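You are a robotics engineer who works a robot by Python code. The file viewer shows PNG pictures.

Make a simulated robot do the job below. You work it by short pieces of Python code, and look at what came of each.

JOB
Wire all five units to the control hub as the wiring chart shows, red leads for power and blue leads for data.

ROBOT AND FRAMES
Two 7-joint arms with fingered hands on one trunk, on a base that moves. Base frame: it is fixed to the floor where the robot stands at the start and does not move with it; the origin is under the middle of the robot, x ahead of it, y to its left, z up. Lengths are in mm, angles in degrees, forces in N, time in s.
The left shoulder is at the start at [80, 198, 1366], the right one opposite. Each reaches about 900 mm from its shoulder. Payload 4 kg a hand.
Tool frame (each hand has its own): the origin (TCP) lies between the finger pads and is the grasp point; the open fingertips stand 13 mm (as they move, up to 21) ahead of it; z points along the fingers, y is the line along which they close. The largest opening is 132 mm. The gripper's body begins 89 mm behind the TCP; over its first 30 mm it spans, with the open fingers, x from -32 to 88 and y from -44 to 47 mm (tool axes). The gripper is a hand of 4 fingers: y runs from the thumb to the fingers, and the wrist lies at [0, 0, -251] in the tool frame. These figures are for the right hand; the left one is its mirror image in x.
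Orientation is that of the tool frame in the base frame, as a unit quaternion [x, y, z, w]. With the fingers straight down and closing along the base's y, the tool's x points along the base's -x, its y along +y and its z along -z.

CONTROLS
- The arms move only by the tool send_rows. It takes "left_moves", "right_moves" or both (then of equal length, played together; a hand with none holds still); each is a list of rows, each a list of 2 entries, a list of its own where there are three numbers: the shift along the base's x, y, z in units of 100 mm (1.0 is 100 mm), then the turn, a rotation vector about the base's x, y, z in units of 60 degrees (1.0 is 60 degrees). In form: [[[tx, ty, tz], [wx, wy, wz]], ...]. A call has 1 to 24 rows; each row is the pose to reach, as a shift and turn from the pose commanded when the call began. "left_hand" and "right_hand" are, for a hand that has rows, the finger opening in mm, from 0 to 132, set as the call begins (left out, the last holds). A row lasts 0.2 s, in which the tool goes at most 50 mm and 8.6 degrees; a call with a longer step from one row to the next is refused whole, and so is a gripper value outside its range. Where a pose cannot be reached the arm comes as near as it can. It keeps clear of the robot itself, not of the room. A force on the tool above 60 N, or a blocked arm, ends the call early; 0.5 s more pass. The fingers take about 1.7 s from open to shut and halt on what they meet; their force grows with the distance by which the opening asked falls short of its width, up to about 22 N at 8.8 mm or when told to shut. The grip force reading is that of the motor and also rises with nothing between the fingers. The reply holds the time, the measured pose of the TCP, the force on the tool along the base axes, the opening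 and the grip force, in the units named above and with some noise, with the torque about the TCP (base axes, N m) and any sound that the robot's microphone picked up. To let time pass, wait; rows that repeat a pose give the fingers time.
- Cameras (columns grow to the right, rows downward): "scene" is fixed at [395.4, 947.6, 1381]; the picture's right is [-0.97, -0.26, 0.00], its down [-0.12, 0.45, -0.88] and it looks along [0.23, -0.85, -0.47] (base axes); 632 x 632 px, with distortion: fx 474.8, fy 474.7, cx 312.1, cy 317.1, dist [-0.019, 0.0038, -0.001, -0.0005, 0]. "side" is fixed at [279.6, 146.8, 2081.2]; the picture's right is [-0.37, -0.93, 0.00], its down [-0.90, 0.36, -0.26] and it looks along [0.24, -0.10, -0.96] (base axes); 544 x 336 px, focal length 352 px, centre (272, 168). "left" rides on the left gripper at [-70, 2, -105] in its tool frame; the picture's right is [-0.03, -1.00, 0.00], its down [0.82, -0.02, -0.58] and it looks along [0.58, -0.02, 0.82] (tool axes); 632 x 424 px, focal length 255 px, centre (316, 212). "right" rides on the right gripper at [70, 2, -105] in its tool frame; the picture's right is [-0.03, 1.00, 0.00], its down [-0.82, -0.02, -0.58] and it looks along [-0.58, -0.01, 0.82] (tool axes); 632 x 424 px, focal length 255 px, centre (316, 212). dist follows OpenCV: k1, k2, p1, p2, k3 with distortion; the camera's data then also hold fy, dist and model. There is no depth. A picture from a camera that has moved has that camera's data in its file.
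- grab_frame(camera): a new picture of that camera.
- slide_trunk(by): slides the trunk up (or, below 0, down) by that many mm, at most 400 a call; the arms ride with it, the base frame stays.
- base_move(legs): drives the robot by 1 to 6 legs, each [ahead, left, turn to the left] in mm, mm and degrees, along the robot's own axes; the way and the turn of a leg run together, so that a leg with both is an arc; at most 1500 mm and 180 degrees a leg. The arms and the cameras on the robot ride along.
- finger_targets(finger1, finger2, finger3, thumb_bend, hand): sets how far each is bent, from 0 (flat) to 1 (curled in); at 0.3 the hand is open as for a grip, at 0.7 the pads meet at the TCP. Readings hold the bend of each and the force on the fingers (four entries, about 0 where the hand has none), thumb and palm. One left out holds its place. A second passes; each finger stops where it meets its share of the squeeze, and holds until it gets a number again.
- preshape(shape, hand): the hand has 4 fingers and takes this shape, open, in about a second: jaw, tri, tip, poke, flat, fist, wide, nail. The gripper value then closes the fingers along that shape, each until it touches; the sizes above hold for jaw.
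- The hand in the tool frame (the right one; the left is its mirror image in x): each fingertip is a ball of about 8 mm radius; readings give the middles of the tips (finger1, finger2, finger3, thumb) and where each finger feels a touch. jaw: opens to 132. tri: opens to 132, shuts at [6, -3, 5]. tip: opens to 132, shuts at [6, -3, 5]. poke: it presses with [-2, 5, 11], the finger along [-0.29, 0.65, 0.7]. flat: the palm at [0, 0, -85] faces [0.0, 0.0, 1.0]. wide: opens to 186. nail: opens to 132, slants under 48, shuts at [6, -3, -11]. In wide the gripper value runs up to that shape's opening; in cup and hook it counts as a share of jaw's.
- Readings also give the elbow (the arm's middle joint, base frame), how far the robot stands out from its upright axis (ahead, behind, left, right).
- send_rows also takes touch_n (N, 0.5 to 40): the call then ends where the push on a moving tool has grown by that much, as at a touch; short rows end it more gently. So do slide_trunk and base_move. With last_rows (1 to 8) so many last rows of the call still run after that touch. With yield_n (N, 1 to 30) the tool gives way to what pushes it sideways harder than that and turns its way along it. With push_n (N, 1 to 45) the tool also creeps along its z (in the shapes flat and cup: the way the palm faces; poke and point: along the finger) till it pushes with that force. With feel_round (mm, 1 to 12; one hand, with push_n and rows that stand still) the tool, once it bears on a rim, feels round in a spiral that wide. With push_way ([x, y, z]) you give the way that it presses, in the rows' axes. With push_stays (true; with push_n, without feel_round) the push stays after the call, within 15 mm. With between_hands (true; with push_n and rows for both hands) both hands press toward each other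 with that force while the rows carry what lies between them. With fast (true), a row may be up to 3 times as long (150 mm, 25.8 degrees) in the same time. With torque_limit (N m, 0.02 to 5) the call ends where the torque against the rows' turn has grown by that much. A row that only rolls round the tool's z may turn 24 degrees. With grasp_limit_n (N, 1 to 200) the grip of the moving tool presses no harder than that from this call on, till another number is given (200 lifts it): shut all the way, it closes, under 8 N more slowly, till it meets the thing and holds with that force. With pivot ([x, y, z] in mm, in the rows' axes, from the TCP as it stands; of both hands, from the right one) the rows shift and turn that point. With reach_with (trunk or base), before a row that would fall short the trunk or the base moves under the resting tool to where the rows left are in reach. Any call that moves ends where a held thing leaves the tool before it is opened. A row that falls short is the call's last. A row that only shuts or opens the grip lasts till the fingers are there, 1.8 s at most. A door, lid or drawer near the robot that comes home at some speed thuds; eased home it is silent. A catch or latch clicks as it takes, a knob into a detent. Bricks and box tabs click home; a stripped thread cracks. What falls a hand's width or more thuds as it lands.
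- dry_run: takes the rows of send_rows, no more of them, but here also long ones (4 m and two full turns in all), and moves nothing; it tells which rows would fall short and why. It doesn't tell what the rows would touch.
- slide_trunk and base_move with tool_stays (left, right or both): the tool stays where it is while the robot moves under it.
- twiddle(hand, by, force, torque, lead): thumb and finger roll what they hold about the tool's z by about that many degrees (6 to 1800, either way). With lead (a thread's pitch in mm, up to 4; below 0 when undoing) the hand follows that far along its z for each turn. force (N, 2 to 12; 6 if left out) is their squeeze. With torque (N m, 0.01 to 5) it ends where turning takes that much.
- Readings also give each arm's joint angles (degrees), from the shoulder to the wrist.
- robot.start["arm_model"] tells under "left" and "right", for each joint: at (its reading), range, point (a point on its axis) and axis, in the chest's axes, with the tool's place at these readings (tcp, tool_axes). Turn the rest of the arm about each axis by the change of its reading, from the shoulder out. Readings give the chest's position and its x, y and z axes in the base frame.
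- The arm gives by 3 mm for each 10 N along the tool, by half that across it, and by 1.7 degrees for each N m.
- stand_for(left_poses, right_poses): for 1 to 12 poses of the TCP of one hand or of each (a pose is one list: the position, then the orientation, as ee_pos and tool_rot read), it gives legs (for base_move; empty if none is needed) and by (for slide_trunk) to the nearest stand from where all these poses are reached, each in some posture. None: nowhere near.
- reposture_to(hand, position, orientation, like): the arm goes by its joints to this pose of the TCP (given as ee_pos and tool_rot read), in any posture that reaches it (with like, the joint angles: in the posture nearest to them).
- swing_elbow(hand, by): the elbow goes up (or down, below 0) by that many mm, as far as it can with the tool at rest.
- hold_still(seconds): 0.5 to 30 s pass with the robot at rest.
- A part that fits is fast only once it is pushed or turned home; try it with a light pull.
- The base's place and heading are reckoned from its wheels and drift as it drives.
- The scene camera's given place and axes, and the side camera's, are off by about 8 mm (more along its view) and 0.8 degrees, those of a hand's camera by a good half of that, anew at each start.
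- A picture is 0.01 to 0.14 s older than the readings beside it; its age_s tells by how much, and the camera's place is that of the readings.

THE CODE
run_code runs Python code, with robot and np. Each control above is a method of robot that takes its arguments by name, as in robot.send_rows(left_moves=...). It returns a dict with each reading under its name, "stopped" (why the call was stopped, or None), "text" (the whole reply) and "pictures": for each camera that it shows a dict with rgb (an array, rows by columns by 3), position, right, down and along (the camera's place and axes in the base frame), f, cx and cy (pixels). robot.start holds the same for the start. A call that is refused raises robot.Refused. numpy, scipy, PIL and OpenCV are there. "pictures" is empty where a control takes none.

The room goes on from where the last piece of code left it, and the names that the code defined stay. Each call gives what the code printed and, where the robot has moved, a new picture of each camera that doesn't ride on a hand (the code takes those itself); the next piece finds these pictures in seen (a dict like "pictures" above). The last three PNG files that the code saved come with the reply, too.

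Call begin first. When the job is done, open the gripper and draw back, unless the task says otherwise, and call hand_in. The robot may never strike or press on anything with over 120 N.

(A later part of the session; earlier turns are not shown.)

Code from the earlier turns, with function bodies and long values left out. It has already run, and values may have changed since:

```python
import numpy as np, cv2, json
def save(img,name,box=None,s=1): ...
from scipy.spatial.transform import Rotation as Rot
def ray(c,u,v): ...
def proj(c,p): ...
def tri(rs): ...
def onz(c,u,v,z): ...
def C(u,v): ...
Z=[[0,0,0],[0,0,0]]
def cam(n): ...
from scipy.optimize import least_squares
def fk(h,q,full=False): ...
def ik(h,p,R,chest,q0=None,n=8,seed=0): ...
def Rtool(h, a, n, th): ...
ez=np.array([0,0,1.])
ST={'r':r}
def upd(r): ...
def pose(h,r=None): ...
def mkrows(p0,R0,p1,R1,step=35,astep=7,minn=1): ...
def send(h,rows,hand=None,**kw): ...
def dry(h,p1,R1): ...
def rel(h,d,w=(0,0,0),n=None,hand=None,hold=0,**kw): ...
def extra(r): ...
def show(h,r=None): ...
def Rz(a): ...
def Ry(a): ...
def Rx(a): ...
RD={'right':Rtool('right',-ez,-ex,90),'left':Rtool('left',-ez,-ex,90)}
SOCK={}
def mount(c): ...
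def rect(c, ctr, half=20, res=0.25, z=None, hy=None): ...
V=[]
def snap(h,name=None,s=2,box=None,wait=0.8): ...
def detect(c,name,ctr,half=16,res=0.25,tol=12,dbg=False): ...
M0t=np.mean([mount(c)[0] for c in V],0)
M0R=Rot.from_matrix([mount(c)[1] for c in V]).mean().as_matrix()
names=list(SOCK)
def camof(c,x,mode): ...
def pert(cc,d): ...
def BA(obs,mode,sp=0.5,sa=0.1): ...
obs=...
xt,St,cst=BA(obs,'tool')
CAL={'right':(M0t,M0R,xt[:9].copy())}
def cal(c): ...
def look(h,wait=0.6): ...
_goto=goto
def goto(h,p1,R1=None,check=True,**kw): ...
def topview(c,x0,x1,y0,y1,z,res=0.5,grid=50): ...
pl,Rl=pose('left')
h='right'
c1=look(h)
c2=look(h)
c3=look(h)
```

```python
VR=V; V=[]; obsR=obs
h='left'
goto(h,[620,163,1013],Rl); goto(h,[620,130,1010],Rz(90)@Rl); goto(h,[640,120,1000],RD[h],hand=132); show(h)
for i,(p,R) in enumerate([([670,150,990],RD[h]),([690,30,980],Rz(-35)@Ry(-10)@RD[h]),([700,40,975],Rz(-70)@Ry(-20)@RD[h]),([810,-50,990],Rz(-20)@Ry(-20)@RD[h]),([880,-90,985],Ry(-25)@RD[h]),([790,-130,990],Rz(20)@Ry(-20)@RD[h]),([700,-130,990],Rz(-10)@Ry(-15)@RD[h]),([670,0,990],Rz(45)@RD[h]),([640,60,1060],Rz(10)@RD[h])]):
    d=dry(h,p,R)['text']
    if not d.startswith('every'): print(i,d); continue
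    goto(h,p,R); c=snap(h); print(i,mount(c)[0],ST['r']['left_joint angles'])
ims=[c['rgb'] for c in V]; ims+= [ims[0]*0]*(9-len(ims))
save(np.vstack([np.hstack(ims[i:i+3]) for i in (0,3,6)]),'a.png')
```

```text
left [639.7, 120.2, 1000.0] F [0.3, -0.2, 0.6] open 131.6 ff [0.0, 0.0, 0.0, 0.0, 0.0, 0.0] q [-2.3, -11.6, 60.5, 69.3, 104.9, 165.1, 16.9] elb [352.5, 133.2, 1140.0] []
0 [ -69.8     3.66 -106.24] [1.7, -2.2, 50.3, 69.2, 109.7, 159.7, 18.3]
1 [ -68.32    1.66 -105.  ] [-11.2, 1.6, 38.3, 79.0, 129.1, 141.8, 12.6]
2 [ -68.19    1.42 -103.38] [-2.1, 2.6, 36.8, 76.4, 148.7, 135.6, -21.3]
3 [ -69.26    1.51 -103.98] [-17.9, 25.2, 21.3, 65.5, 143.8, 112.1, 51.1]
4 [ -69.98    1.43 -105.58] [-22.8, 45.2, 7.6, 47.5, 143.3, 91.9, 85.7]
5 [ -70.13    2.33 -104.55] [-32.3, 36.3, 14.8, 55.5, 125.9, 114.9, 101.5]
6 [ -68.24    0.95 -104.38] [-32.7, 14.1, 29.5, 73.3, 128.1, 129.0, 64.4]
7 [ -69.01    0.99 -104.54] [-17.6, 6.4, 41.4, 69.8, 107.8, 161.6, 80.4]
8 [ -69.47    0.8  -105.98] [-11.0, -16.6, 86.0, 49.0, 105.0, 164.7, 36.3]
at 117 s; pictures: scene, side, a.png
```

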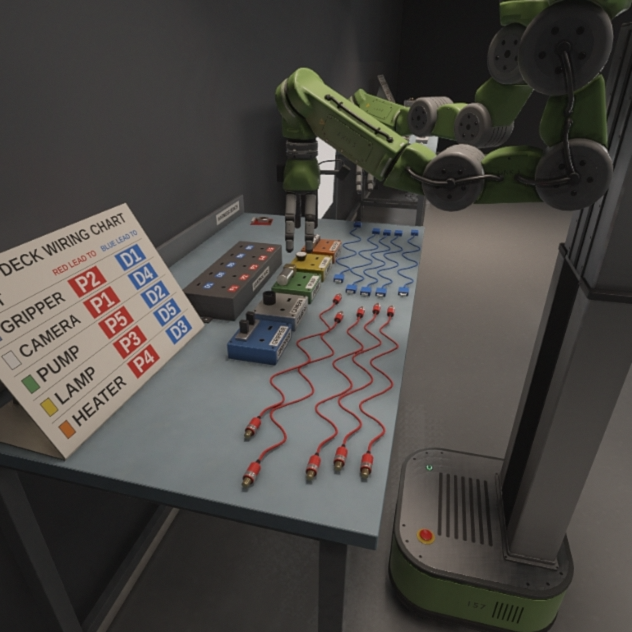

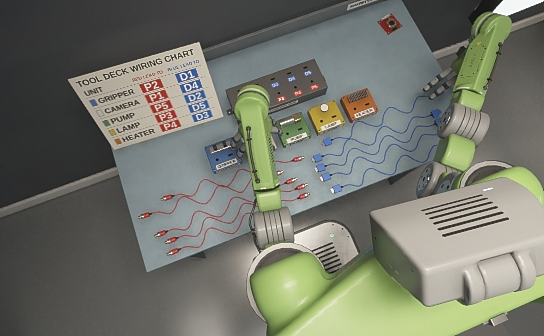

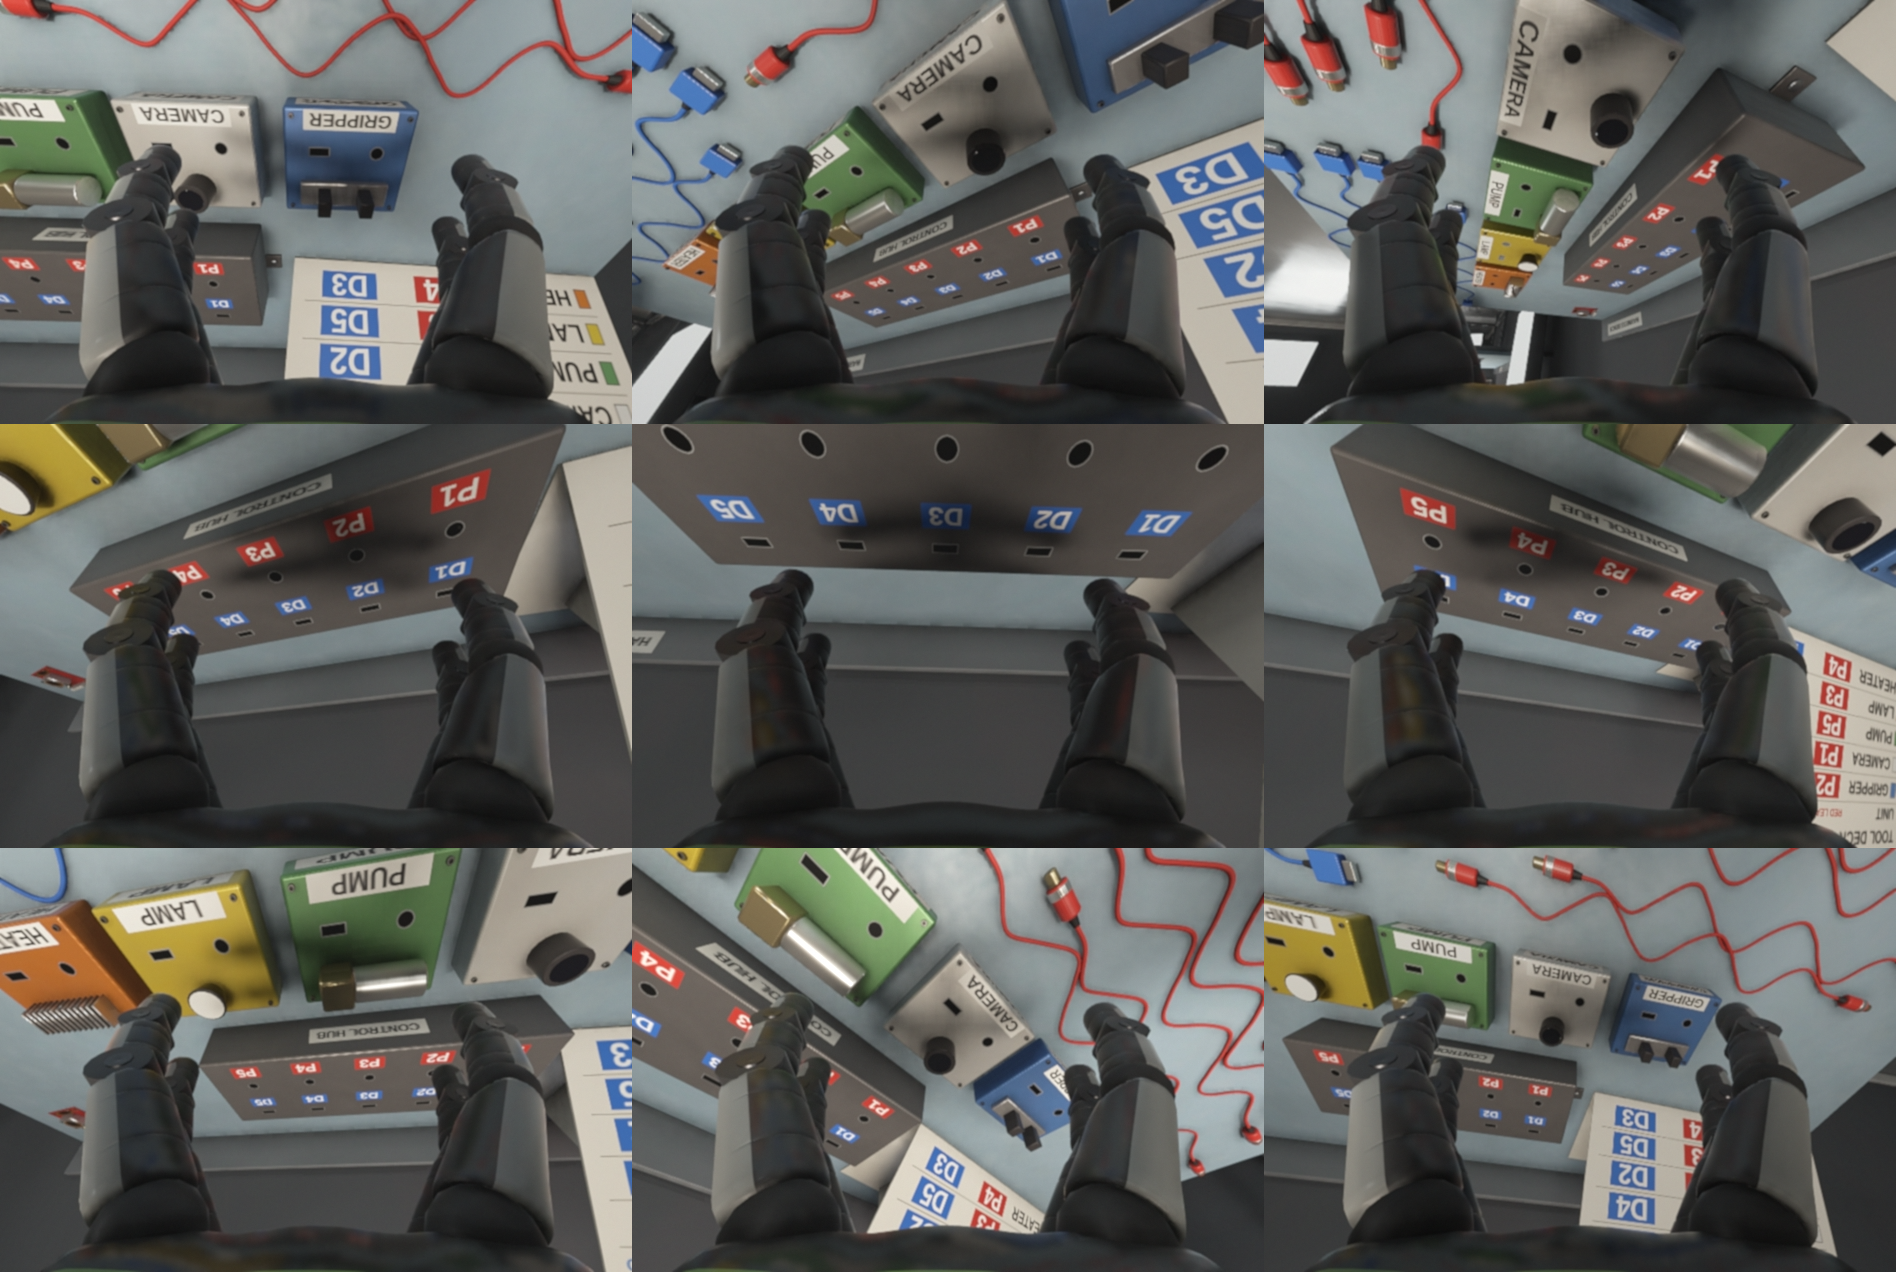

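```python
SR={k:v.copy() for k,v in SOCK.items()}
M0t=np.mean([mount(c)[0] for c in V],0); M0R=Rot.from_matrix([mount(c)[1] for c in V]).mean().as_matrix()
obs=[]
for vi,c in enumerate(V):
    s=''
    for k,p in SOCK.items():
        d=detect(c,k,p,half=20,tol=15)
        if d: obs.append((vi,k,d[0])); s+=' %s%s'%(k,(d[1]-p)[:2].round(1))
    print(vi,s)
x,S,cs=BA(obs,'tool')
for it in range(2):
    obs=[]
    for vi,c in enumerate(cs):
        for k,p in S.items():
            d=detect(c,k,p,half=12,tol=5 if it==0 else 3)
            if d: obs.append((vi,k,d[0]))
    x,S,cs=BA(obs,'tool')
for k in names: print(k,S[k],S[k]-SR[k],sum(o[1]==k for o in obs))
CAL['left']=(M0t,M0R,x[:9].copy()); SL=S; VL=V
for hh in CAL:
    c=cal(dict(h=hh,tp=np.zeros(3),tR=np.eye(3),rgb=None)); print(hh,{k:v for k,v in c.items() if k not in('tR','rgb','tp')})
goto('left',[600,300,1020],Rz(20)@RD['left'],hand=40); goto('left',[420,560,1020],Rz(60)@RD['left']); show('left')
```

```text
0  gripP[ 2.1 -0.2] gripD[ 1.8 -0. ] P1[-2.1  0.7] D1[-3.3  0.3] camP[0.8 1.1] pumpP[-0.1  3.7] P4[-4.9  6.5] D4[-6.4  6.3]
1  P1[-0.  -1.7] camP[ 2.  -1.7] camD[ 1.8 -0.9] P2[-0.5 -1.1] D2[-1.2 -1.3] pumpP[1.3 0.3] pumpD[1.  1.4] P3[-1.2  0.2] D3[-2.1  0. ] P4[-2.2  1.8] D4[-2.9  1.4] P5[-2.9  3.9] D5[-3.9  3.4]
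2  camP[ 2.1 -1.3] camD[1.9 0. ] P2[-1.6  0.3] pumpP[1.5 2.2] pumpD[1.4 4. ] P3[-2.2  2.1] D3[-2.9  1.4] P4[-2.5  4.2] D4[-3.5  3.3] P5[-3.2  6.9] D5[-4.1  5.1]
3  P1[ 2.  -0.6] P2[ 1.4 -0. ] D2[0.8 0.1] P3[0.7 1.4] D3[0.2 1.1] P4[0.8 2.6] D4[-0.3  2.3]
4  P1[2.9 0.1] D1[ 2.7 -0.2] P2[ 2.5 -0.3] D2[ 2.2 -0.4] P3[ 2.2 -0.2] D3[1.7 0. ] P4[1.9 0.4] D4[1.  0.5] P5[1.5 1.4] D5[0.6 1.4]
5  P2[ 1.8 -1. ] D2[ 0.9 -1.4] P3[ 1.2 -0.2] D3[ 0.2 -0.6] P4[0.8 0.8] D4[-0.4  0.5] P5[0.3 2.1]
6  camD[ 3.1 -0.2] pumpP[2.6 0.4] pumpD[2.5 1.1] P3[-0.7  0.2] D3[-1.8 -0.2] lampP[2.  2.9] lampD[1.6 4.2] P4[-1.4  1.4] D4[-2.7  1.1] heatP[1.2 6.5] P5[-2.2  3.1] D5[-3.8  2.8]
7  gripP[ 0.6 -2.1] gripD[ 0.5 -1.4] P1[-4.7 -0.6] camP[-0.1 -0. ] camD[-0.1  1.4] pumpP[-0.6  3. ] D3[-8.   3.3]
8  gripP[1.1 1.2] gripD[0.7 1. ] P1[-2.5  1.4] D1[-3.5  0.9] camP[0.2 1.9] camD[-0.2  2.7] P2[-3.2  2.4] D2[-4.2  2.2] pumpP[-0.8  3.7] pumpD[-1.1  4.6] lampP[-1.6  6.2] P5[-5.   6.6]
tool cost 12.584110401209855 rms px 0.08559531299007452 n 87 x [  1.88   1.35  -5.83  -0.13  -0.38  -0.18  -0.05  -0.42  -0.37 888.73 913.18] pose dev 0.2655127320114518 0.0375844793599298
tool cost 12.249632982267023 rms px 0.08076735483304137 n 86 x [  1.78   1.2   -5.8   -0.09  -0.39  -0.17  -0.02  -0.5   -0.54 888.48 912.96] pose dev 0.27543364899328865 0.03831009692652085
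tool cost 12.094709024763473 rms px 0.0808589839377704 n 85 x [  1.77   1.2   -5.79  -0.09  -0.39  -0.17  -0.03  -0.51  -0.55 888.49 912.99] pose dev 0.2711699730732908 0.038375106341899376
gripP [685.02 203.58 888.49] [1.57 2.17 2.34] 2
gripD [684.9  153.37 888.49] [1.29 1.92 2.34] 3
P1 [834.74  39.08 912.99] [0.39 1.06 2.85] 6
D1 [896.92  38.61 912.99] [0.4  0.64 2.85] 6
camP [684.31  68.68 888.49] [0.67 1.75 2.34] 5
camD [684.04  18.79 888.49] [0.38 1.87 2.34] 5
P2 [834.35 -26.91 912.99] [-0.04  0.92  2.85] 6
D2 [896.35 -27.27 912.99] [-0.03  0.74  2.85] 4
pumpP [683.53 -66.18 888.49] [-0.13  1.65  2.34] 6
pumpD [ 683.43 -116.25  888.49] [-0.33  1.66  2.34] 5
P3 [833.96 -92.78 912.99] [-0.45  0.96  2.85] 6
D3 [896.08 -93.05 912.99] [-0.39  0.79  2.85] 5
lampP [ 683.   -200.94  888.49] [-0.68  1.76  2.34] 2
lampD [ 682.73 -250.94  888.49] [-1.01  1.8   2.34] 1
P4 [ 833.62 -158.62  912.99] [-0.85  1.07  2.85] 8
D4 [ 895.57 -159.    912.99] [-0.83  0.8   2.85] 5
heatP [ 682.33 -335.85  888.49] [-1.38  1.68  2.34] 1
heatD [ 683.8  -387.46  888.49] [0.   0.   2.34] 0
P5 [ 833.23 -224.4   912.99] [-1.24  1.2   2.85] 5
D5 [ 895.22 -224.88  912.99] [-1.32  0.78  2.85] 4
right {'position': array([  70.43,    0.43, -101.64]), 'right': array([-0.03,  1.  , -0.  ]), 'down': array([-0.82, -0.03, -0.58]), 'along': array([-0.58, -0.01,  0.82]), 'f': np.float64(255.53844926644499), 'cx': np.float64(315.5652499670097), 'cy': np.float64(211.43292994117306), 'h': 'right'}
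left {'position': array([ -71.56,   -0.07, -110.27]), 'right': array([-0.02, -1.  ,  0.01]), 'down': array([ 0.81, -0.02, -0.58]), 'along': array([ 0.58, -0.01,  0.82]), 'f': np.float64(255.32683198237115), 'cx': np.float64(315.4880758930219), 'cy': np.float64(211.45006098233682), 'h': 'left'}
left [419.9, 560.9, 1020.3] F [0.2, 0.7, 0.2] open 40.2 ff [0.1, 0.1, 0.0, 0.1, 0.0, 0.1] q [66.7, -0.6, 65.7, 48.9, 117.7, 150.7, 21.1] elb [302.8, 294.4, 1180.3] []
at 122 s; pictures: scene, side
```

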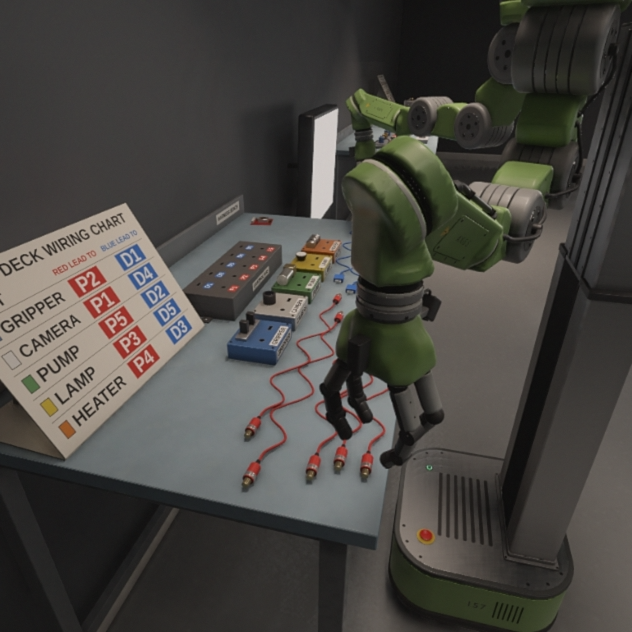

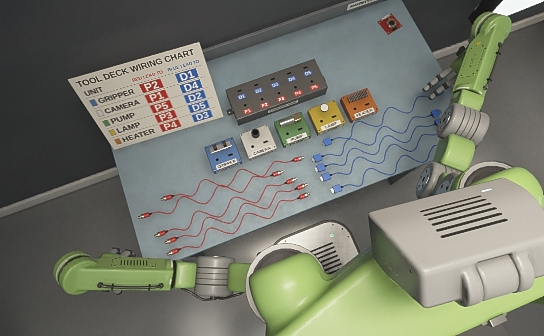

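```python
goto('left',[200,620,1020],Rz(90)@RD['left']); show('left')
h='right'
def mixed(h,b,a=38):
    upd(robot.preshape(shape='nail',hand=h)); send(h,[Z]*8,hand=a)
    upd(robot.finger_targets(finger2=b,finger3=b,hand=h)); r=upd(robot.hold_still(seconds=0.5)); return r[h+'_fingertips']
print(mixed(h,0.57))
goto(h,[700,-560,890],RD[h]); c4=look(h)
r=rel(h,[0,0,-40],n=20,touch_n=2.5); show(h); r=upd(robot.hold_still(seconds=0.5)); show(h); print(r['right_mean force'],r['right_fingertips'])
c5=look(h); save(c5,'a.png',s=2)
rel(h,[0,0,40]); 
```

```text
left [199.5, 620.4, 1019.2] F [-1.1, 0.9, 0.4] open 40.2 ff [0.1, 0.1, 0.1, 0.0, 0.1, 0.0] q [94.5, 6.7, 58.8, 47.7, 118.4, 149.8, 23.9] elb [220.3, 323.7, 1183.1] []
[[17.8, 27.1, -11.2], [-18.0, 26.8, 3.7], [-18.1, -27.3, 3.1], [18.4, -26.4, -10.3]]
STOPPED stopped in row 15 (right hand): the force on the tool changed by as much as was asked; the commanded pose now lies on the row's line, as far along as the tool got
right [701.2, -558.8, 864.6] F [0.3, -0.2, 1.9] open 38.9 ff [0.1, 0.7, 0.5, 0.1, 0.0, 0.1] q [33.1, 34.2, 21.3, 28.9, 148.6, 101.5, 25.5] elb [450.1, -396.2, 1183.5] ["stopped in row 15 (right hand): the force on the tool changed by as much as was asked; the commanded pose now lies on the row's line, as far along as the tool got"]
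right [700.9, -558.7, 864.8] F [0.0, 1.8, 2.8] open 38.8 ff [0.0, 2.3, 0.1, 0.1, 0.0, 0.0] q [33.1, 34.2, 21.3, 28.9, 148.7, 101.5, 25.5] elb [448.6, -394.4, 1183.1] []
[-0.08, 0.07, 1.89] [[17.8, 27.1, -11.2], [-18.0, 30.9, 6.4], [-18.0, -31.3, 5.1], [18.4, -26.4, -10.3]]
at 138 s; pictures: scene, side, a.png
```

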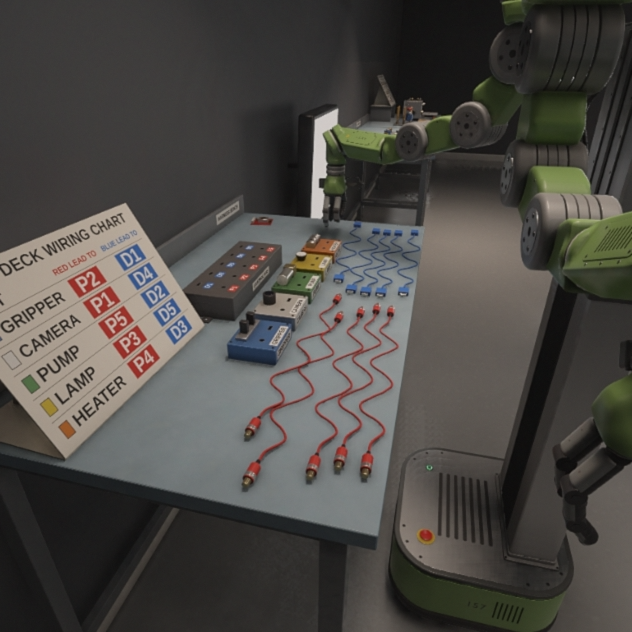

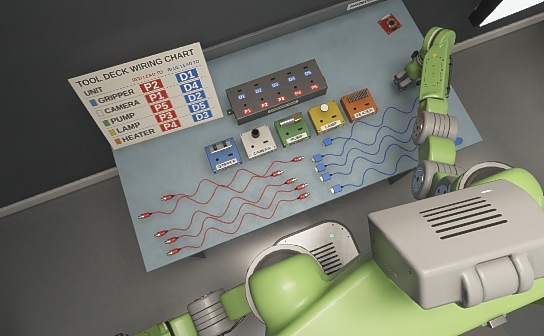

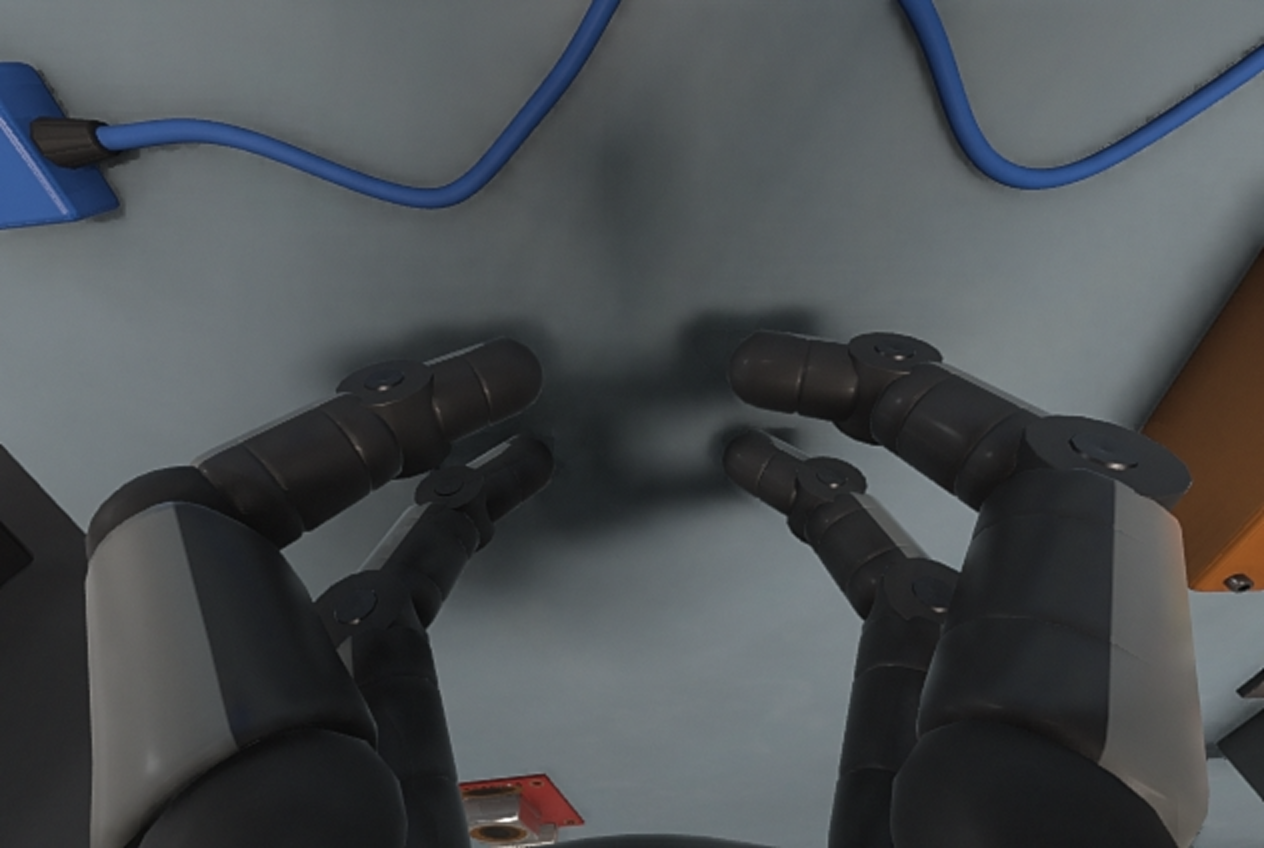

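```python
ZT=850.4
from scipy import ndimage as ndi
UP=3
def score(rgb,col):
    f=rgb.astype(np.float32); R_,G_,B_=f[...,0],f[...,1],f[...,2]
    return (B_-(R_+G_)/2)/(B_+25) if col=='b' else (R_-(B_+G_)/2)/(R_+25)
def blob(c,ctr,col,rad_mm=35,th=None,op=0):
    uv=proj(c,ctr); d=(np.array(ctr)-c['position'])@c['along']; rp=int(rad_mm*c['f']/d*1.3)
    u0,v0=max(0,int(uv[0])-rp),max(0,int(uv[1])-rp); u1,v1=min(632,int(uv[0])+rp),min(424,int(uv[1])+rp)
    crop=cv2.resize(c['rgb'][v0:v1,u0:u1],None,fx=UP,fy=UP,interpolation=cv2.INTER_CUBIC)
    s=cv2.GaussianBlur(score(crop,col),(0,0),1.5)
    m=(s>(th or 0.2)).astype(np.uint8)
    k=max(3,int(5.5*c['f']/d*UP))|1
    mo=cv2.morphologyEx(m,cv2.MORPH_OPEN,cv2.getStructuringElement(cv2.MORPH_ELLIPSE,(k,k)))
    n,lab,st,cen=cv2.connectedComponentsWithStats(mo)
    if n<2: return None
    q=(uv-[u0,v0])*UP; i=1+np.argmin(np.linalg.norm(cen[1:]-q,axis=1))
    mm=(cv2.dilate((lab==i).astype(np.uint8),np.ones((k//3|1,k//3|1)))&m)
    cn=max(cv2.findContours(mm,cv2.RETR_EXTERNAL,cv2.CHAIN_APPROX_NONE)[0],key=len)[:,0]
    return (cn+.5)/UP-.5+[u0,v0]
sph=np.array([[np.cos(a)*np.cos(b),np.sin(a)*np.cos(b),np.sin(b)] for a in np.radians(np.arange(0,360,22.5)) for b in np.radians([-90,-67,-45,-22,0,22,45,67,90])])
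def boxpts(L,W,T,r=1.8):
    # plug frame: origin = middle of the shoulder, x to the tip, z = top side
    cs=np.array([[x,y,z] for x in(-L+r,-r) for y in(-W/2+r,W/2-r) for z in(-T/2+r,T/2-r)])
    return (cs[:,None]+r*sph[None]).reshape(-1,3)
DIRS=np.array([[np.cos(a),np.sin(a)] for a in np.radians(np.arange(0,360,5))])
def supp(uv): return (uv@DIRS.T).max(0)
views=[(c3,0),(c2,0),(c3,1),(c2,1),(c3,2),(c2,2),(c1,3),(c2,3),(c1,4),(c2,4)]
init=np.array([[637,-694,-88],[564,-638,-90],[527,-634,-90],[607,-183,92],[564,-127,90]],float)
bl=[blob(c,[init[i,0],init[i,1]+14*(1 if init[i,2]<0 else -1),858],'b') for c,i in views]
def f(x):
    pts=boxpts(*x[:3]); e=[]
    for (c,i),b in zip(views,bl):
        px,py,a=x[5+3*i:8+3*i]
        e.append(supp(proj(c,pts@Rz(a).T+[px,py,x[3]+x[2]/2]))+x[4]-supp(b))
    return np.concatenate(e)
o=least_squares(f,np.r_[28,26,12,ZT,0,init.ravel()],loss='soft_l1',f_scale=0.4); print(o.x[:5],o.x[5:].reshape(-1,3),o.fun.std())
def draw(c,polys,ctr,rp=60,s=6,pts=None):
    uv=proj(c,ctr); u0,v0=max(0,int(uv[0])-rp),max(0,int(uv[1])-rp)
    im=np.zeros((2*rp,2*rp,3),np.uint8); cr=c['rgb'][v0:v0+2*rp,u0:u0+2*rp]; im[:cr.shape[0],:cr.shape[1]]=cr
    im=cv2.resize(im,None,fx=s,fy=s,interpolation=cv2.INTER_CUBIC)
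    for P_,col in polys:
        q=((np.array(P_)-[u0,v0]+.5)*s-.5)
        cv2.polylines(im,[np.round(q*16).astype(np.int32)],True,col,1,cv2.LINE_AA,4)
    return im
def hull(uv): return cv2.convexHull(uv.astype(np.float32))[:,0]
ims=[]
for (c,i),b in zip(views,bl):
    px,py,a=o.x[5+3*i:8+3*i]; W_=boxpts(*o.x[:3])@Rz(a).T+[px,py,o.x[3]+o.x[2]/2]
    ims.append(draw(c,[(b,(255,255,0)),(hull(proj(c,W_)),(255,0,0))],W_.mean(0),40,4))
save(np.vstack([np.hstack(ims[:5]),np.hstack(ims[5:])]),'a.png')
```

```text
[ 26.63  24.6   11.65 848.86   0.76] [[ 640.78 -694.91  -85.99]
 [ 565.1  -637.76  -89.95]
 [ 524.48 -632.67  -87.78]
 [ 608.21 -184.49   93.99]
 [ 564.63 -126.51   90.39]] 8.705274848585105
at 138 s; pictures: a.png
```

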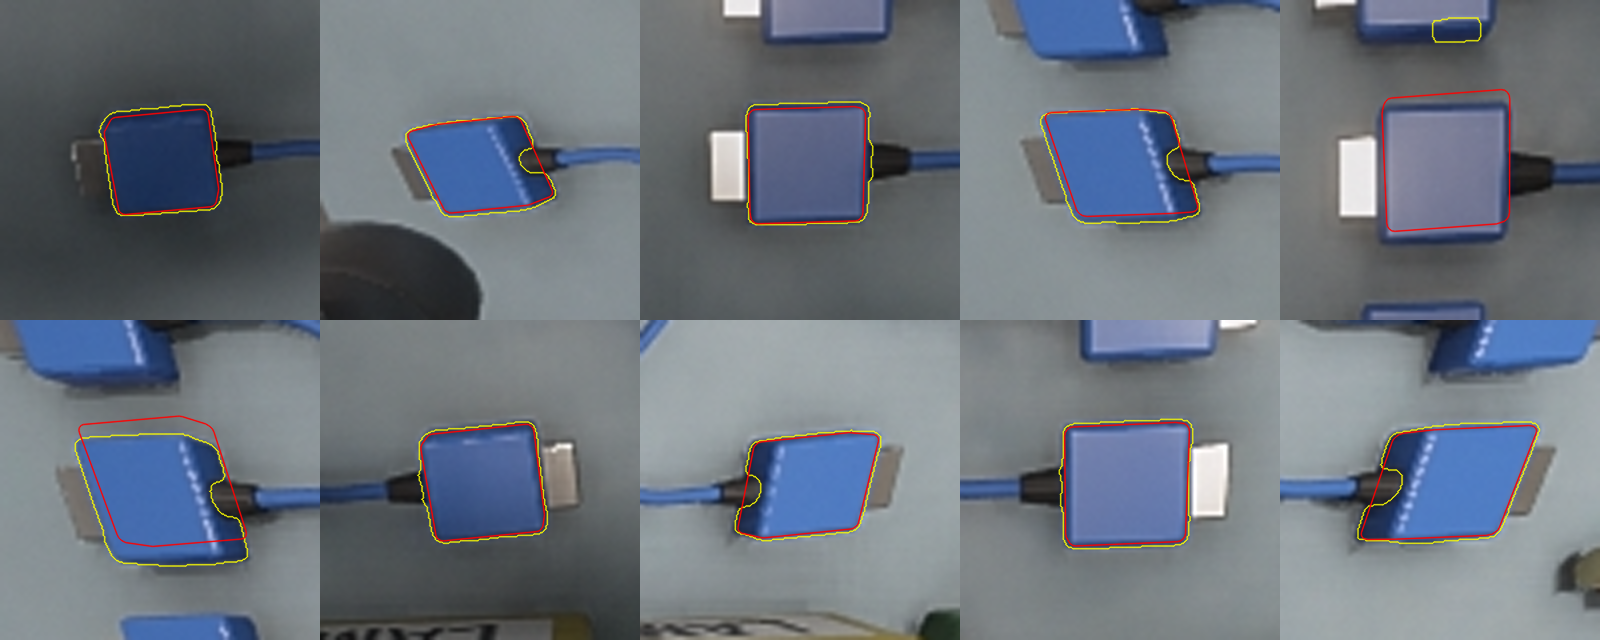

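```python
BL,BW,BT=27.5,25.0,12.0
PB={'right':np.array([-18,0,5.]),'left':np.array([18,0,5.])}
def avec(yaw): return np.array([np.cos(np.radians(yaw)),np.sin(np.radians(yaw)),0])
def tcp_for(h,pinch,R): return np.array(pinch,float)-R@PB[h]
def links(h,r=None):
    r=r or ST['r']; _,_,pts=fk(h,r[h+'_joint angles'],True); return (np.array(r['chest position'])+pts@np.array(r['chest axes']))[2:].round()
h='right'
goto(h,[640,-600,1000],Rz(60)@RD[h]); show(h)
a=avec(-86); Rp=Rtool(h,a,ez,68); pin=np.array([640,-695,ZT+9])-17*a
print(dry(h,tcp_for(h,pin+[0,0,110],Rp),Rp)['text'])
goto(h,tcp_for(h,pin+[0,0,110],Rp),Rp); show(h); print(links(h))
goto(h,tcp_for(h,pin+[0,0,50],Rp),Rp); show(h); print(links(h))
print(dry(h,tcp_for(h,pin,Rp),Rp)['text'])
c=look(h); save(c,'a.png',s=2)
```

```text
right [641.7, -598.5, 999.7] F [-0.7, -0.1, -1.7] open 38.9 ff [0.0, 0.1, 0.0, 0.0, 0.1, 0.0] q [40.5, 18.2, 58.4, 25.5, 134.9, 127.7, -55.9] elb [406.1, -402.5, 1227.9] []
every row is in reach
right fingertips at the last pose, as now bent (base frame): [[611.0, -680.0, 1010.0], [607.0, -681.0, 971.0], [669.0, -677.0, 971.0], [664.0, -676.0, 1011.0]]
right [637.9, -680.6, 990.4] F [-0.1, 0.1, 0.8] open 38.9 ff [0.0, 0.1, 0.1, 0.0, 0.0, 0.0] q [26.6, -5.2, 48.7, 46.2, 94.9, 72.8, -32.0] elb [349.0, -313.9, 1120.4] []
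[[ 222. -248. 1220.]
 [ 348. -311. 1123.]
 [ 436. -355. 1087.]
 [ 621. -448. 1086.]
 [ 625. -513. 1059.]]
right [638.5, -679.8, 927.0] F [0.1, -0.2, 0.1] open 38.9 ff [0.1, 0.1, 0.0, 0.0, 0.1, 0.1] q [26.4, 0.9, 38.4, 40.4, 90.9, 68.0, -20.2] elb [358.0, -316.6, 1111.3] []
[[ 238. -255. 1220.]
 [ 358. -315. 1113.]
 [ 438. -355. 1060.]
 [ 621. -446. 1023.]
 [ 626. -511.  997.]]
every row is in reach
right fingertips at the last pose, as now bent (base frame): [[612.0, -680.0, 899.0], [608.0, -681.0, 860.0], [670.0, -677.0, 860.0], [666.0, -676.0, 899.0]]
at 145 s; pictures: scene, side, a.png
```

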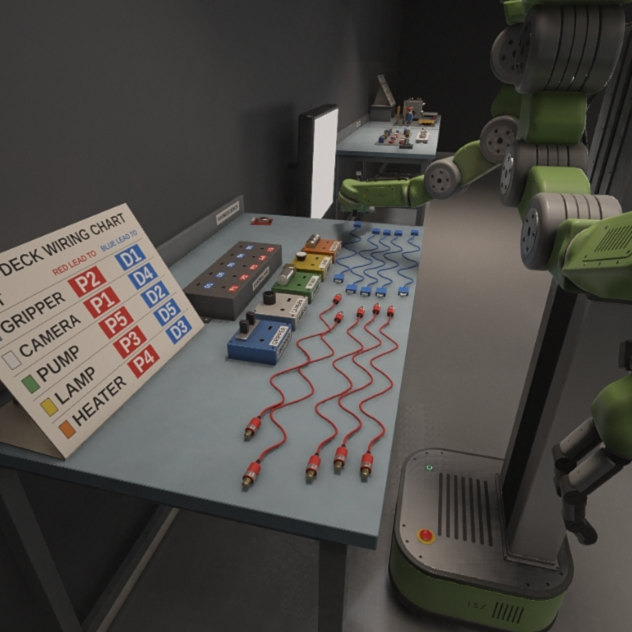

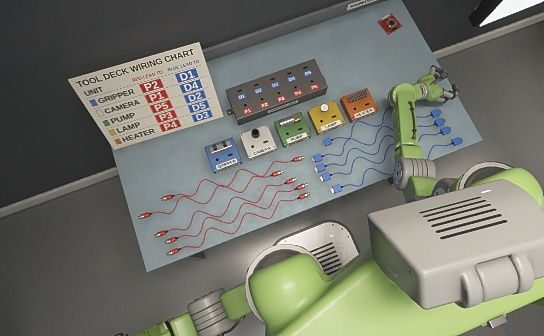

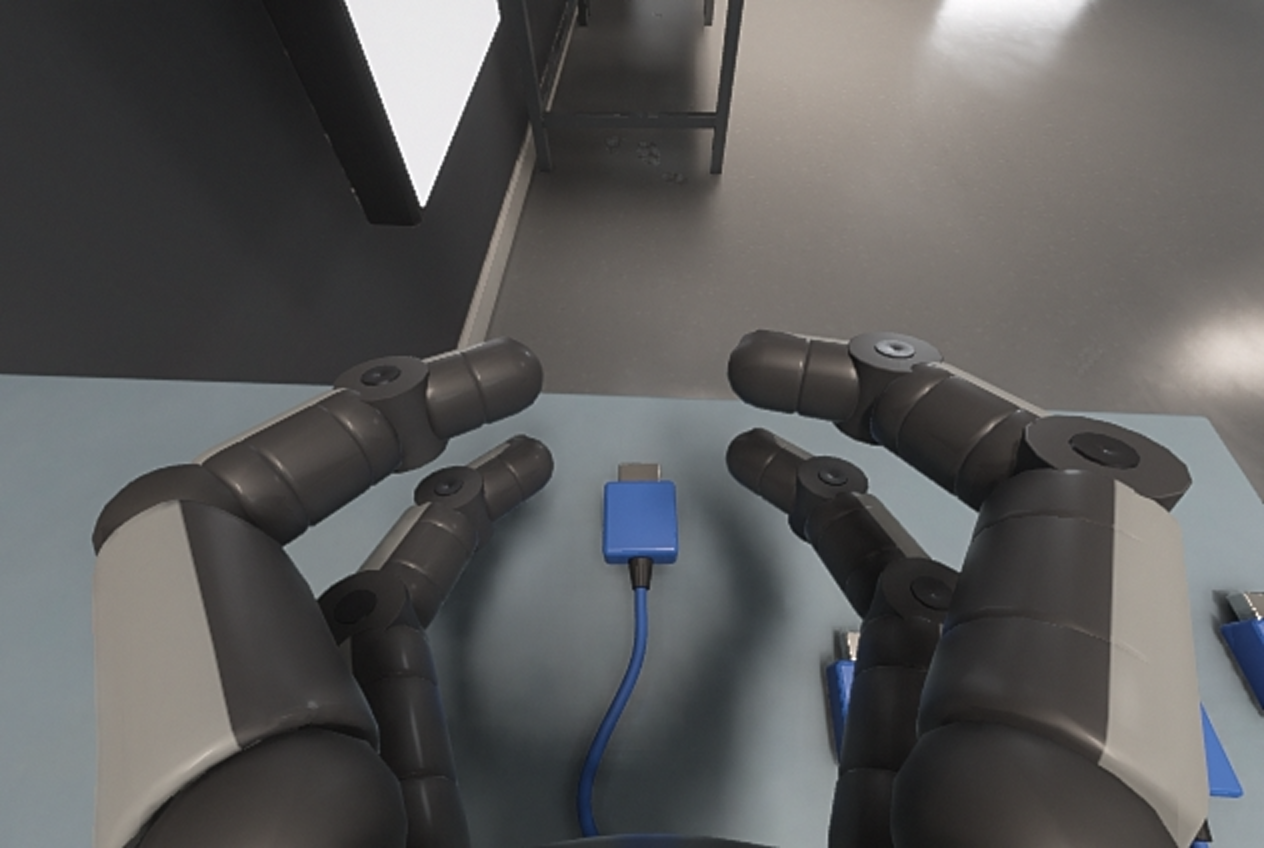

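```python
def blob(c,ctr,col,rad_mm=35,th=None):
    uv=proj(c,ctr); d=(np.array(ctr)-c['position'])@c['along']; rp=int(rad_mm*c['f']/d*1.3)
    u0,v0=max(0,int(uv[0])-rp),max(0,int(uv[1])-rp); u1,v1=min(632,int(uv[0])+rp),min(424,int(uv[1])+rp)
    crop=cv2.resize(c['rgb'][v0:v1,u0:u1],None,fx=UP,fy=UP,interpolation=cv2.INTER_CUBIC)
    s=cv2.GaussianBlur(score(crop,col),(0,0),1.5)
    m=ndi.binary_fill_holes(s>(th or 0.22)).astype(np.uint8)
    k=max(3,int(6.5*c['f']/d*UP))|1
    mo=cv2.morphologyEx(m,cv2.MORPH_OPEN,cv2.getStructuringElement(cv2.MORPH_ELLIPSE,(k,k)))
    n,lab,st,cen=cv2.connectedComponentsWithStats(mo)
    if n<2: return None
    q=(uv-[u0,v0])*UP; i=1+np.argmin(np.linalg.norm(cen[1:]-q,axis=1))
    mm=(cv2.dilate((lab==i).astype(np.uint8),np.ones((k//3|1,k//3|1)))&m)
    cn=max(cv2.findContours(mm,cv2.RETR_EXTERNAL,cv2.CHAIN_APPROX_NONE)[0],key=len)[:,0]
    return (cn+.5)/UP-.5+[u0,v0]
BPTS=boxpts(BL,BW,BT)
TAB=np.array([[x,y,z] for x in(0,9) for y in(-7.5,7.5) for z in(-2.5,2.5)])
def fit_table_blue(c,p,yaw,freez=False):
    # p: guess of the body's middle (x,y)
    b=blob(c,[p[0],p[1],ZT+8],'b'); m=onz(c,*b.mean(0),ZT+8); s0=m+avec(yaw)*BL/2
    def f(x): return np.r_[supp(proj(c,BPTS@Rz(x[2]).T+[x[0],x[1],ZT+BT/2+x[4]]))+x[3]-supp(b),(x[3]-0.4)*2,x[4]*(0.3 if freez else 30)]
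    o=least_squares(f,[s0[0],s0[1],yaw,0.4,0],loss='soft_l1',f_scale=0.4); x=o.x
    s=np.array([x[0],x[1],ZT+BT/2+x[4]]); R=Rz(x[2])
    im=draw(c,[(b,(255,255,0)),(hull(proj(c,BPTS@R.T+s)),(255,0,0)),(hull(proj(c,TAB@R.T+s)),(0,255,0))],s-R[:,0]*12,55,5)
    print('plug',s,'yaw',round(x[2],1),'off',round(x[3],2),'rms',o.fun.std().round(2))
    return s,x[2],im
s,yaw,im=fit_table_blue(c,[639,-681],-86)
a=avec(yaw); Rp=Rtool(h,a,ez,68); pin=s-17*a; pin[2]=ZT+9
goto(h,tcp_for(h,pin+[0,0,12],Rp),Rp); c=look(h); s,yaw,im2=fit_table_blue(c,s-14*a,yaw)
p,R=pose(h); print('in tool',R.T@(s-17*avec(yaw)-p), ST['r'][h+'_fingertips'])
r=rel(h,[0,0,-18],n=12,touch_n=2.0); show(h); c=look(h); show(h); p,R=pose(h); print('pinch',p+R@PB[h],ST['r'][h+'_mean force'])
s,yaw,im3=fit_table_blue(c,s-14*a,yaw)
save(np.hstack([im,im2,im3]),'a.png'); save(c,'b.png',s=2)
```

```text
plug [ 639.37 -696.01  856.4 ] yaw -86.6 off 0.16 rms 0.19
plug [ 638.22 -696.03  856.4 ] yaw -86.6 off 0.43 rms 0.2
in tool [-32.25   0.33  10.38] [[17.8, 27.1, -11.2], [-18.0, 30.4, 5.7], [-18.0, -31.3, 5.1], [18.4, -26.4, -10.3]]
STOPPED stopped in row 12 (right hand): the force on the tool changed by as much as was asked; the commanded pose now lies on the row's line, as far along as the tool got
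right [638.6, -680.0, 877.2] F [0.0, 0.4, 1.8] open 38.9 ff [0.0, 0.0, 1.4, 0.1, 0.0, 0.0] q [26.3, 10.3, 26.7, 33.0, 85.6, 65.6, -8.0] elb [377.6, -326.8, 1106.6] ["stopped in row 12 (right hand): the force on the tool changed by as much as was asked; the commanded pose now lies on the row's line, as far along as the tool got"]
right [638.3, -680.1, 877.1] F [0.1, 0.4, 1.8] open 38.9 ff [0.0, 1.3, 0.0, 0.0, 0.0, 0.0] q [26.3, 10.3, 26.7, 33.0, 85.6, 65.6, -8.0] elb [377.6, -326.8, 1106.6] []
pinch [ 638.13 -678.03  858.53] [0.17, 0.57, 1.53]
plug [ 639.13 -694.89  856.4 ] yaw -86.6 off 0.54 rms 0.19
at 150 s; pictures: scene, side, a.png, b.png
```

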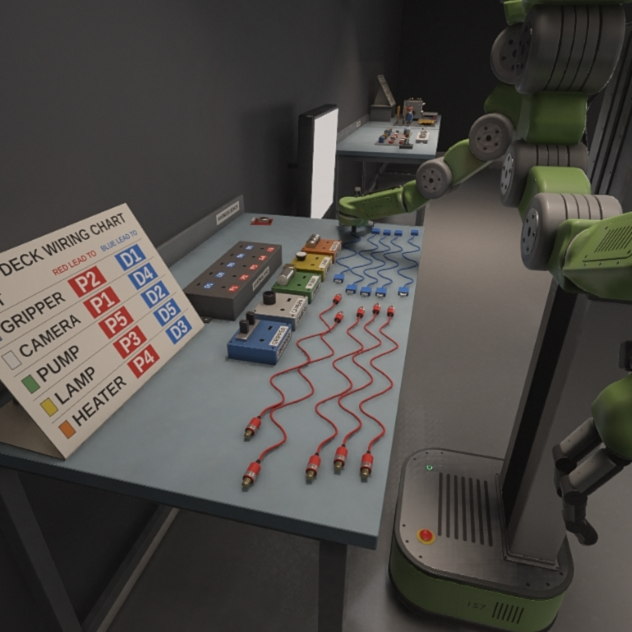

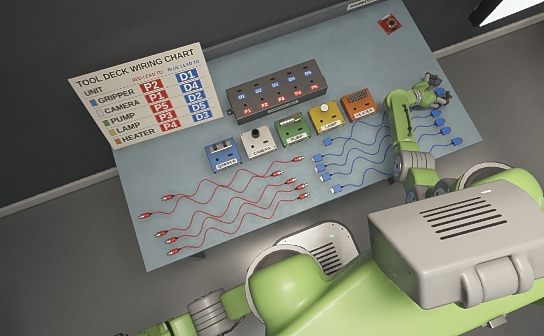

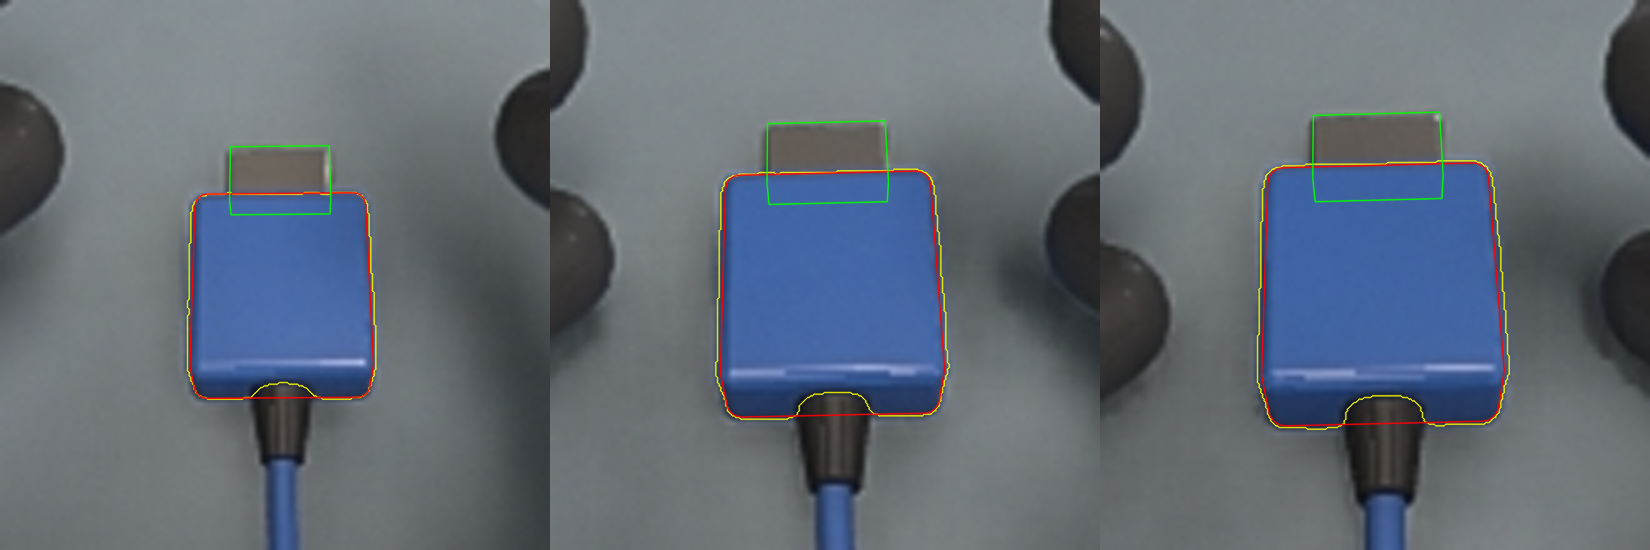

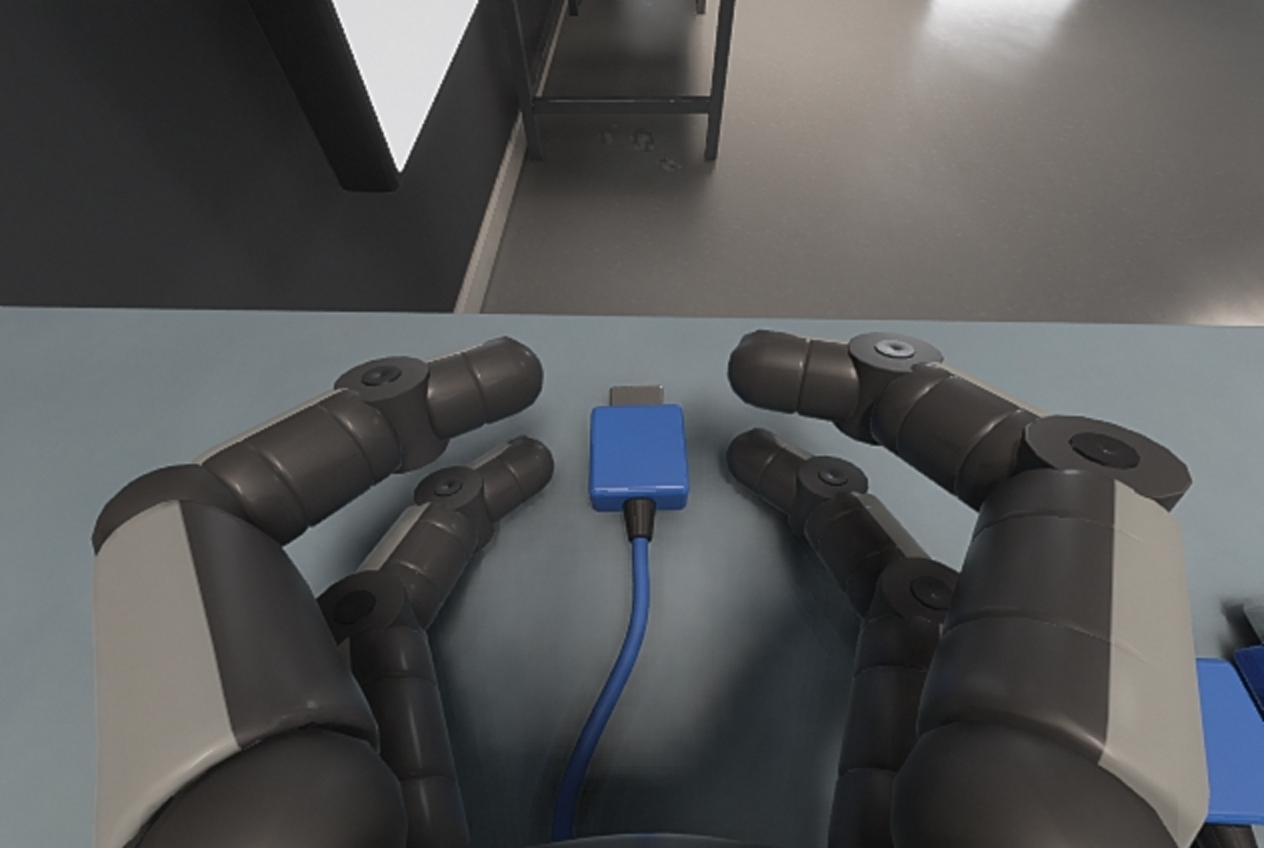

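```python
rel(h,[0,0,0.6])
r=upd(robot.finger_targets(finger2=0.7,finger3=0.7,hand=h)); show(h); print(r[h+'_fingertips'],r[h+'_bend'],r[h+'_gripper_force'])
c=look(h); r=ST['r']; show(h); print(r[h+'_fingertips'],r[h+'_bend'],r[h+'_gripper_force'],r[h+'_mean force'])
s,yaw,im=fit_table_blue(c,s-14*a,yaw); p,R=pose(h); G=(R.T@(s-p),R.T@Rz(yaw)); print(G)
rel(h,[0,0,25],n=4); c=look(h); show(h)
def drawheld(c,G,rp=55,s=5,extra_=[]):
    Rw=c['tR']@G[1]; sw=c['tp']+c['tR']@G[0]
    return draw(c,[(hull(proj(c,BPTS@Rw.T+sw)),(255,0,0)),(hull(proj(c,TAB@Rw.T+sw)),(0,255,0))]+extra_,sw-Rw[:,0]*6,rp,s)
save(np.hstack([im,drawheld(c,G)]),'a.png')
```

```text
STOPPED stopped in row 1 (right hand): the held thing left the tool; the commanded pose is now the measured one
right [639.3, -681.0, 877.6] F [-0.6, 0.1, 3.9] open 38.8 ff [0.0, 2.2, 5.2, 0.0, 0.0, 0.0] q [26.3, 10.1, 26.8, 33.2, 85.7, 65.6, -8.1] elb [376.4, -325.9, 1109.0] []
[[17.8, 27.1, -11.2], [-18.1, 14.3, 7.1], [-18.0, -24.6, 8.9], [18.4, -26.4, -10.3]] [0.63, 0.66, 0.59, 0.4] 3.9
right [638.9, -681.0, 877.7] F [-1.0, 0.8, 3.8] open 38.8 ff [0.0, 2.4, 5.6, 0.0, 0.0, 0.0] q [26.3, 10.1, 26.8, 33.2, 85.7, 65.6, -8.1] elb [376.4, -325.9, 1109.0] []
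[[17.8, 27.1, -11.2], [-18.2, 12.8, 7.5], [-18.0, -25.6, 8.1], [18.4, -26.4, -10.3]] [0.63, 0.67, 0.58, 0.44] 4.0 [-1.25, 0.66, 3.21]
plug [ 645.3 -695.   856.4] yaw -88.2 off 0.5 rms 0.42
(array([-14.38,  -5.57,  21.28]), array([[ 0.37,  0.01,  0.93],
       [ 0.03, -1.  ,  0.  ],
       [ 0.93,  0.03, -0.37]]))
right [639.6, -680.8, 901.6] F [0.2, 0.2, 0.8] open 38.8 ff [0.0, 1.5, 1.5, 0.0, 0.1, 0.0] q [26.3, 5.7, 32.6, 36.6, 88.2, 67.1, -14.2] elb [367.4, -322.2, 1110.9] []
at 154 s; pictures: scene, side, a.png
```

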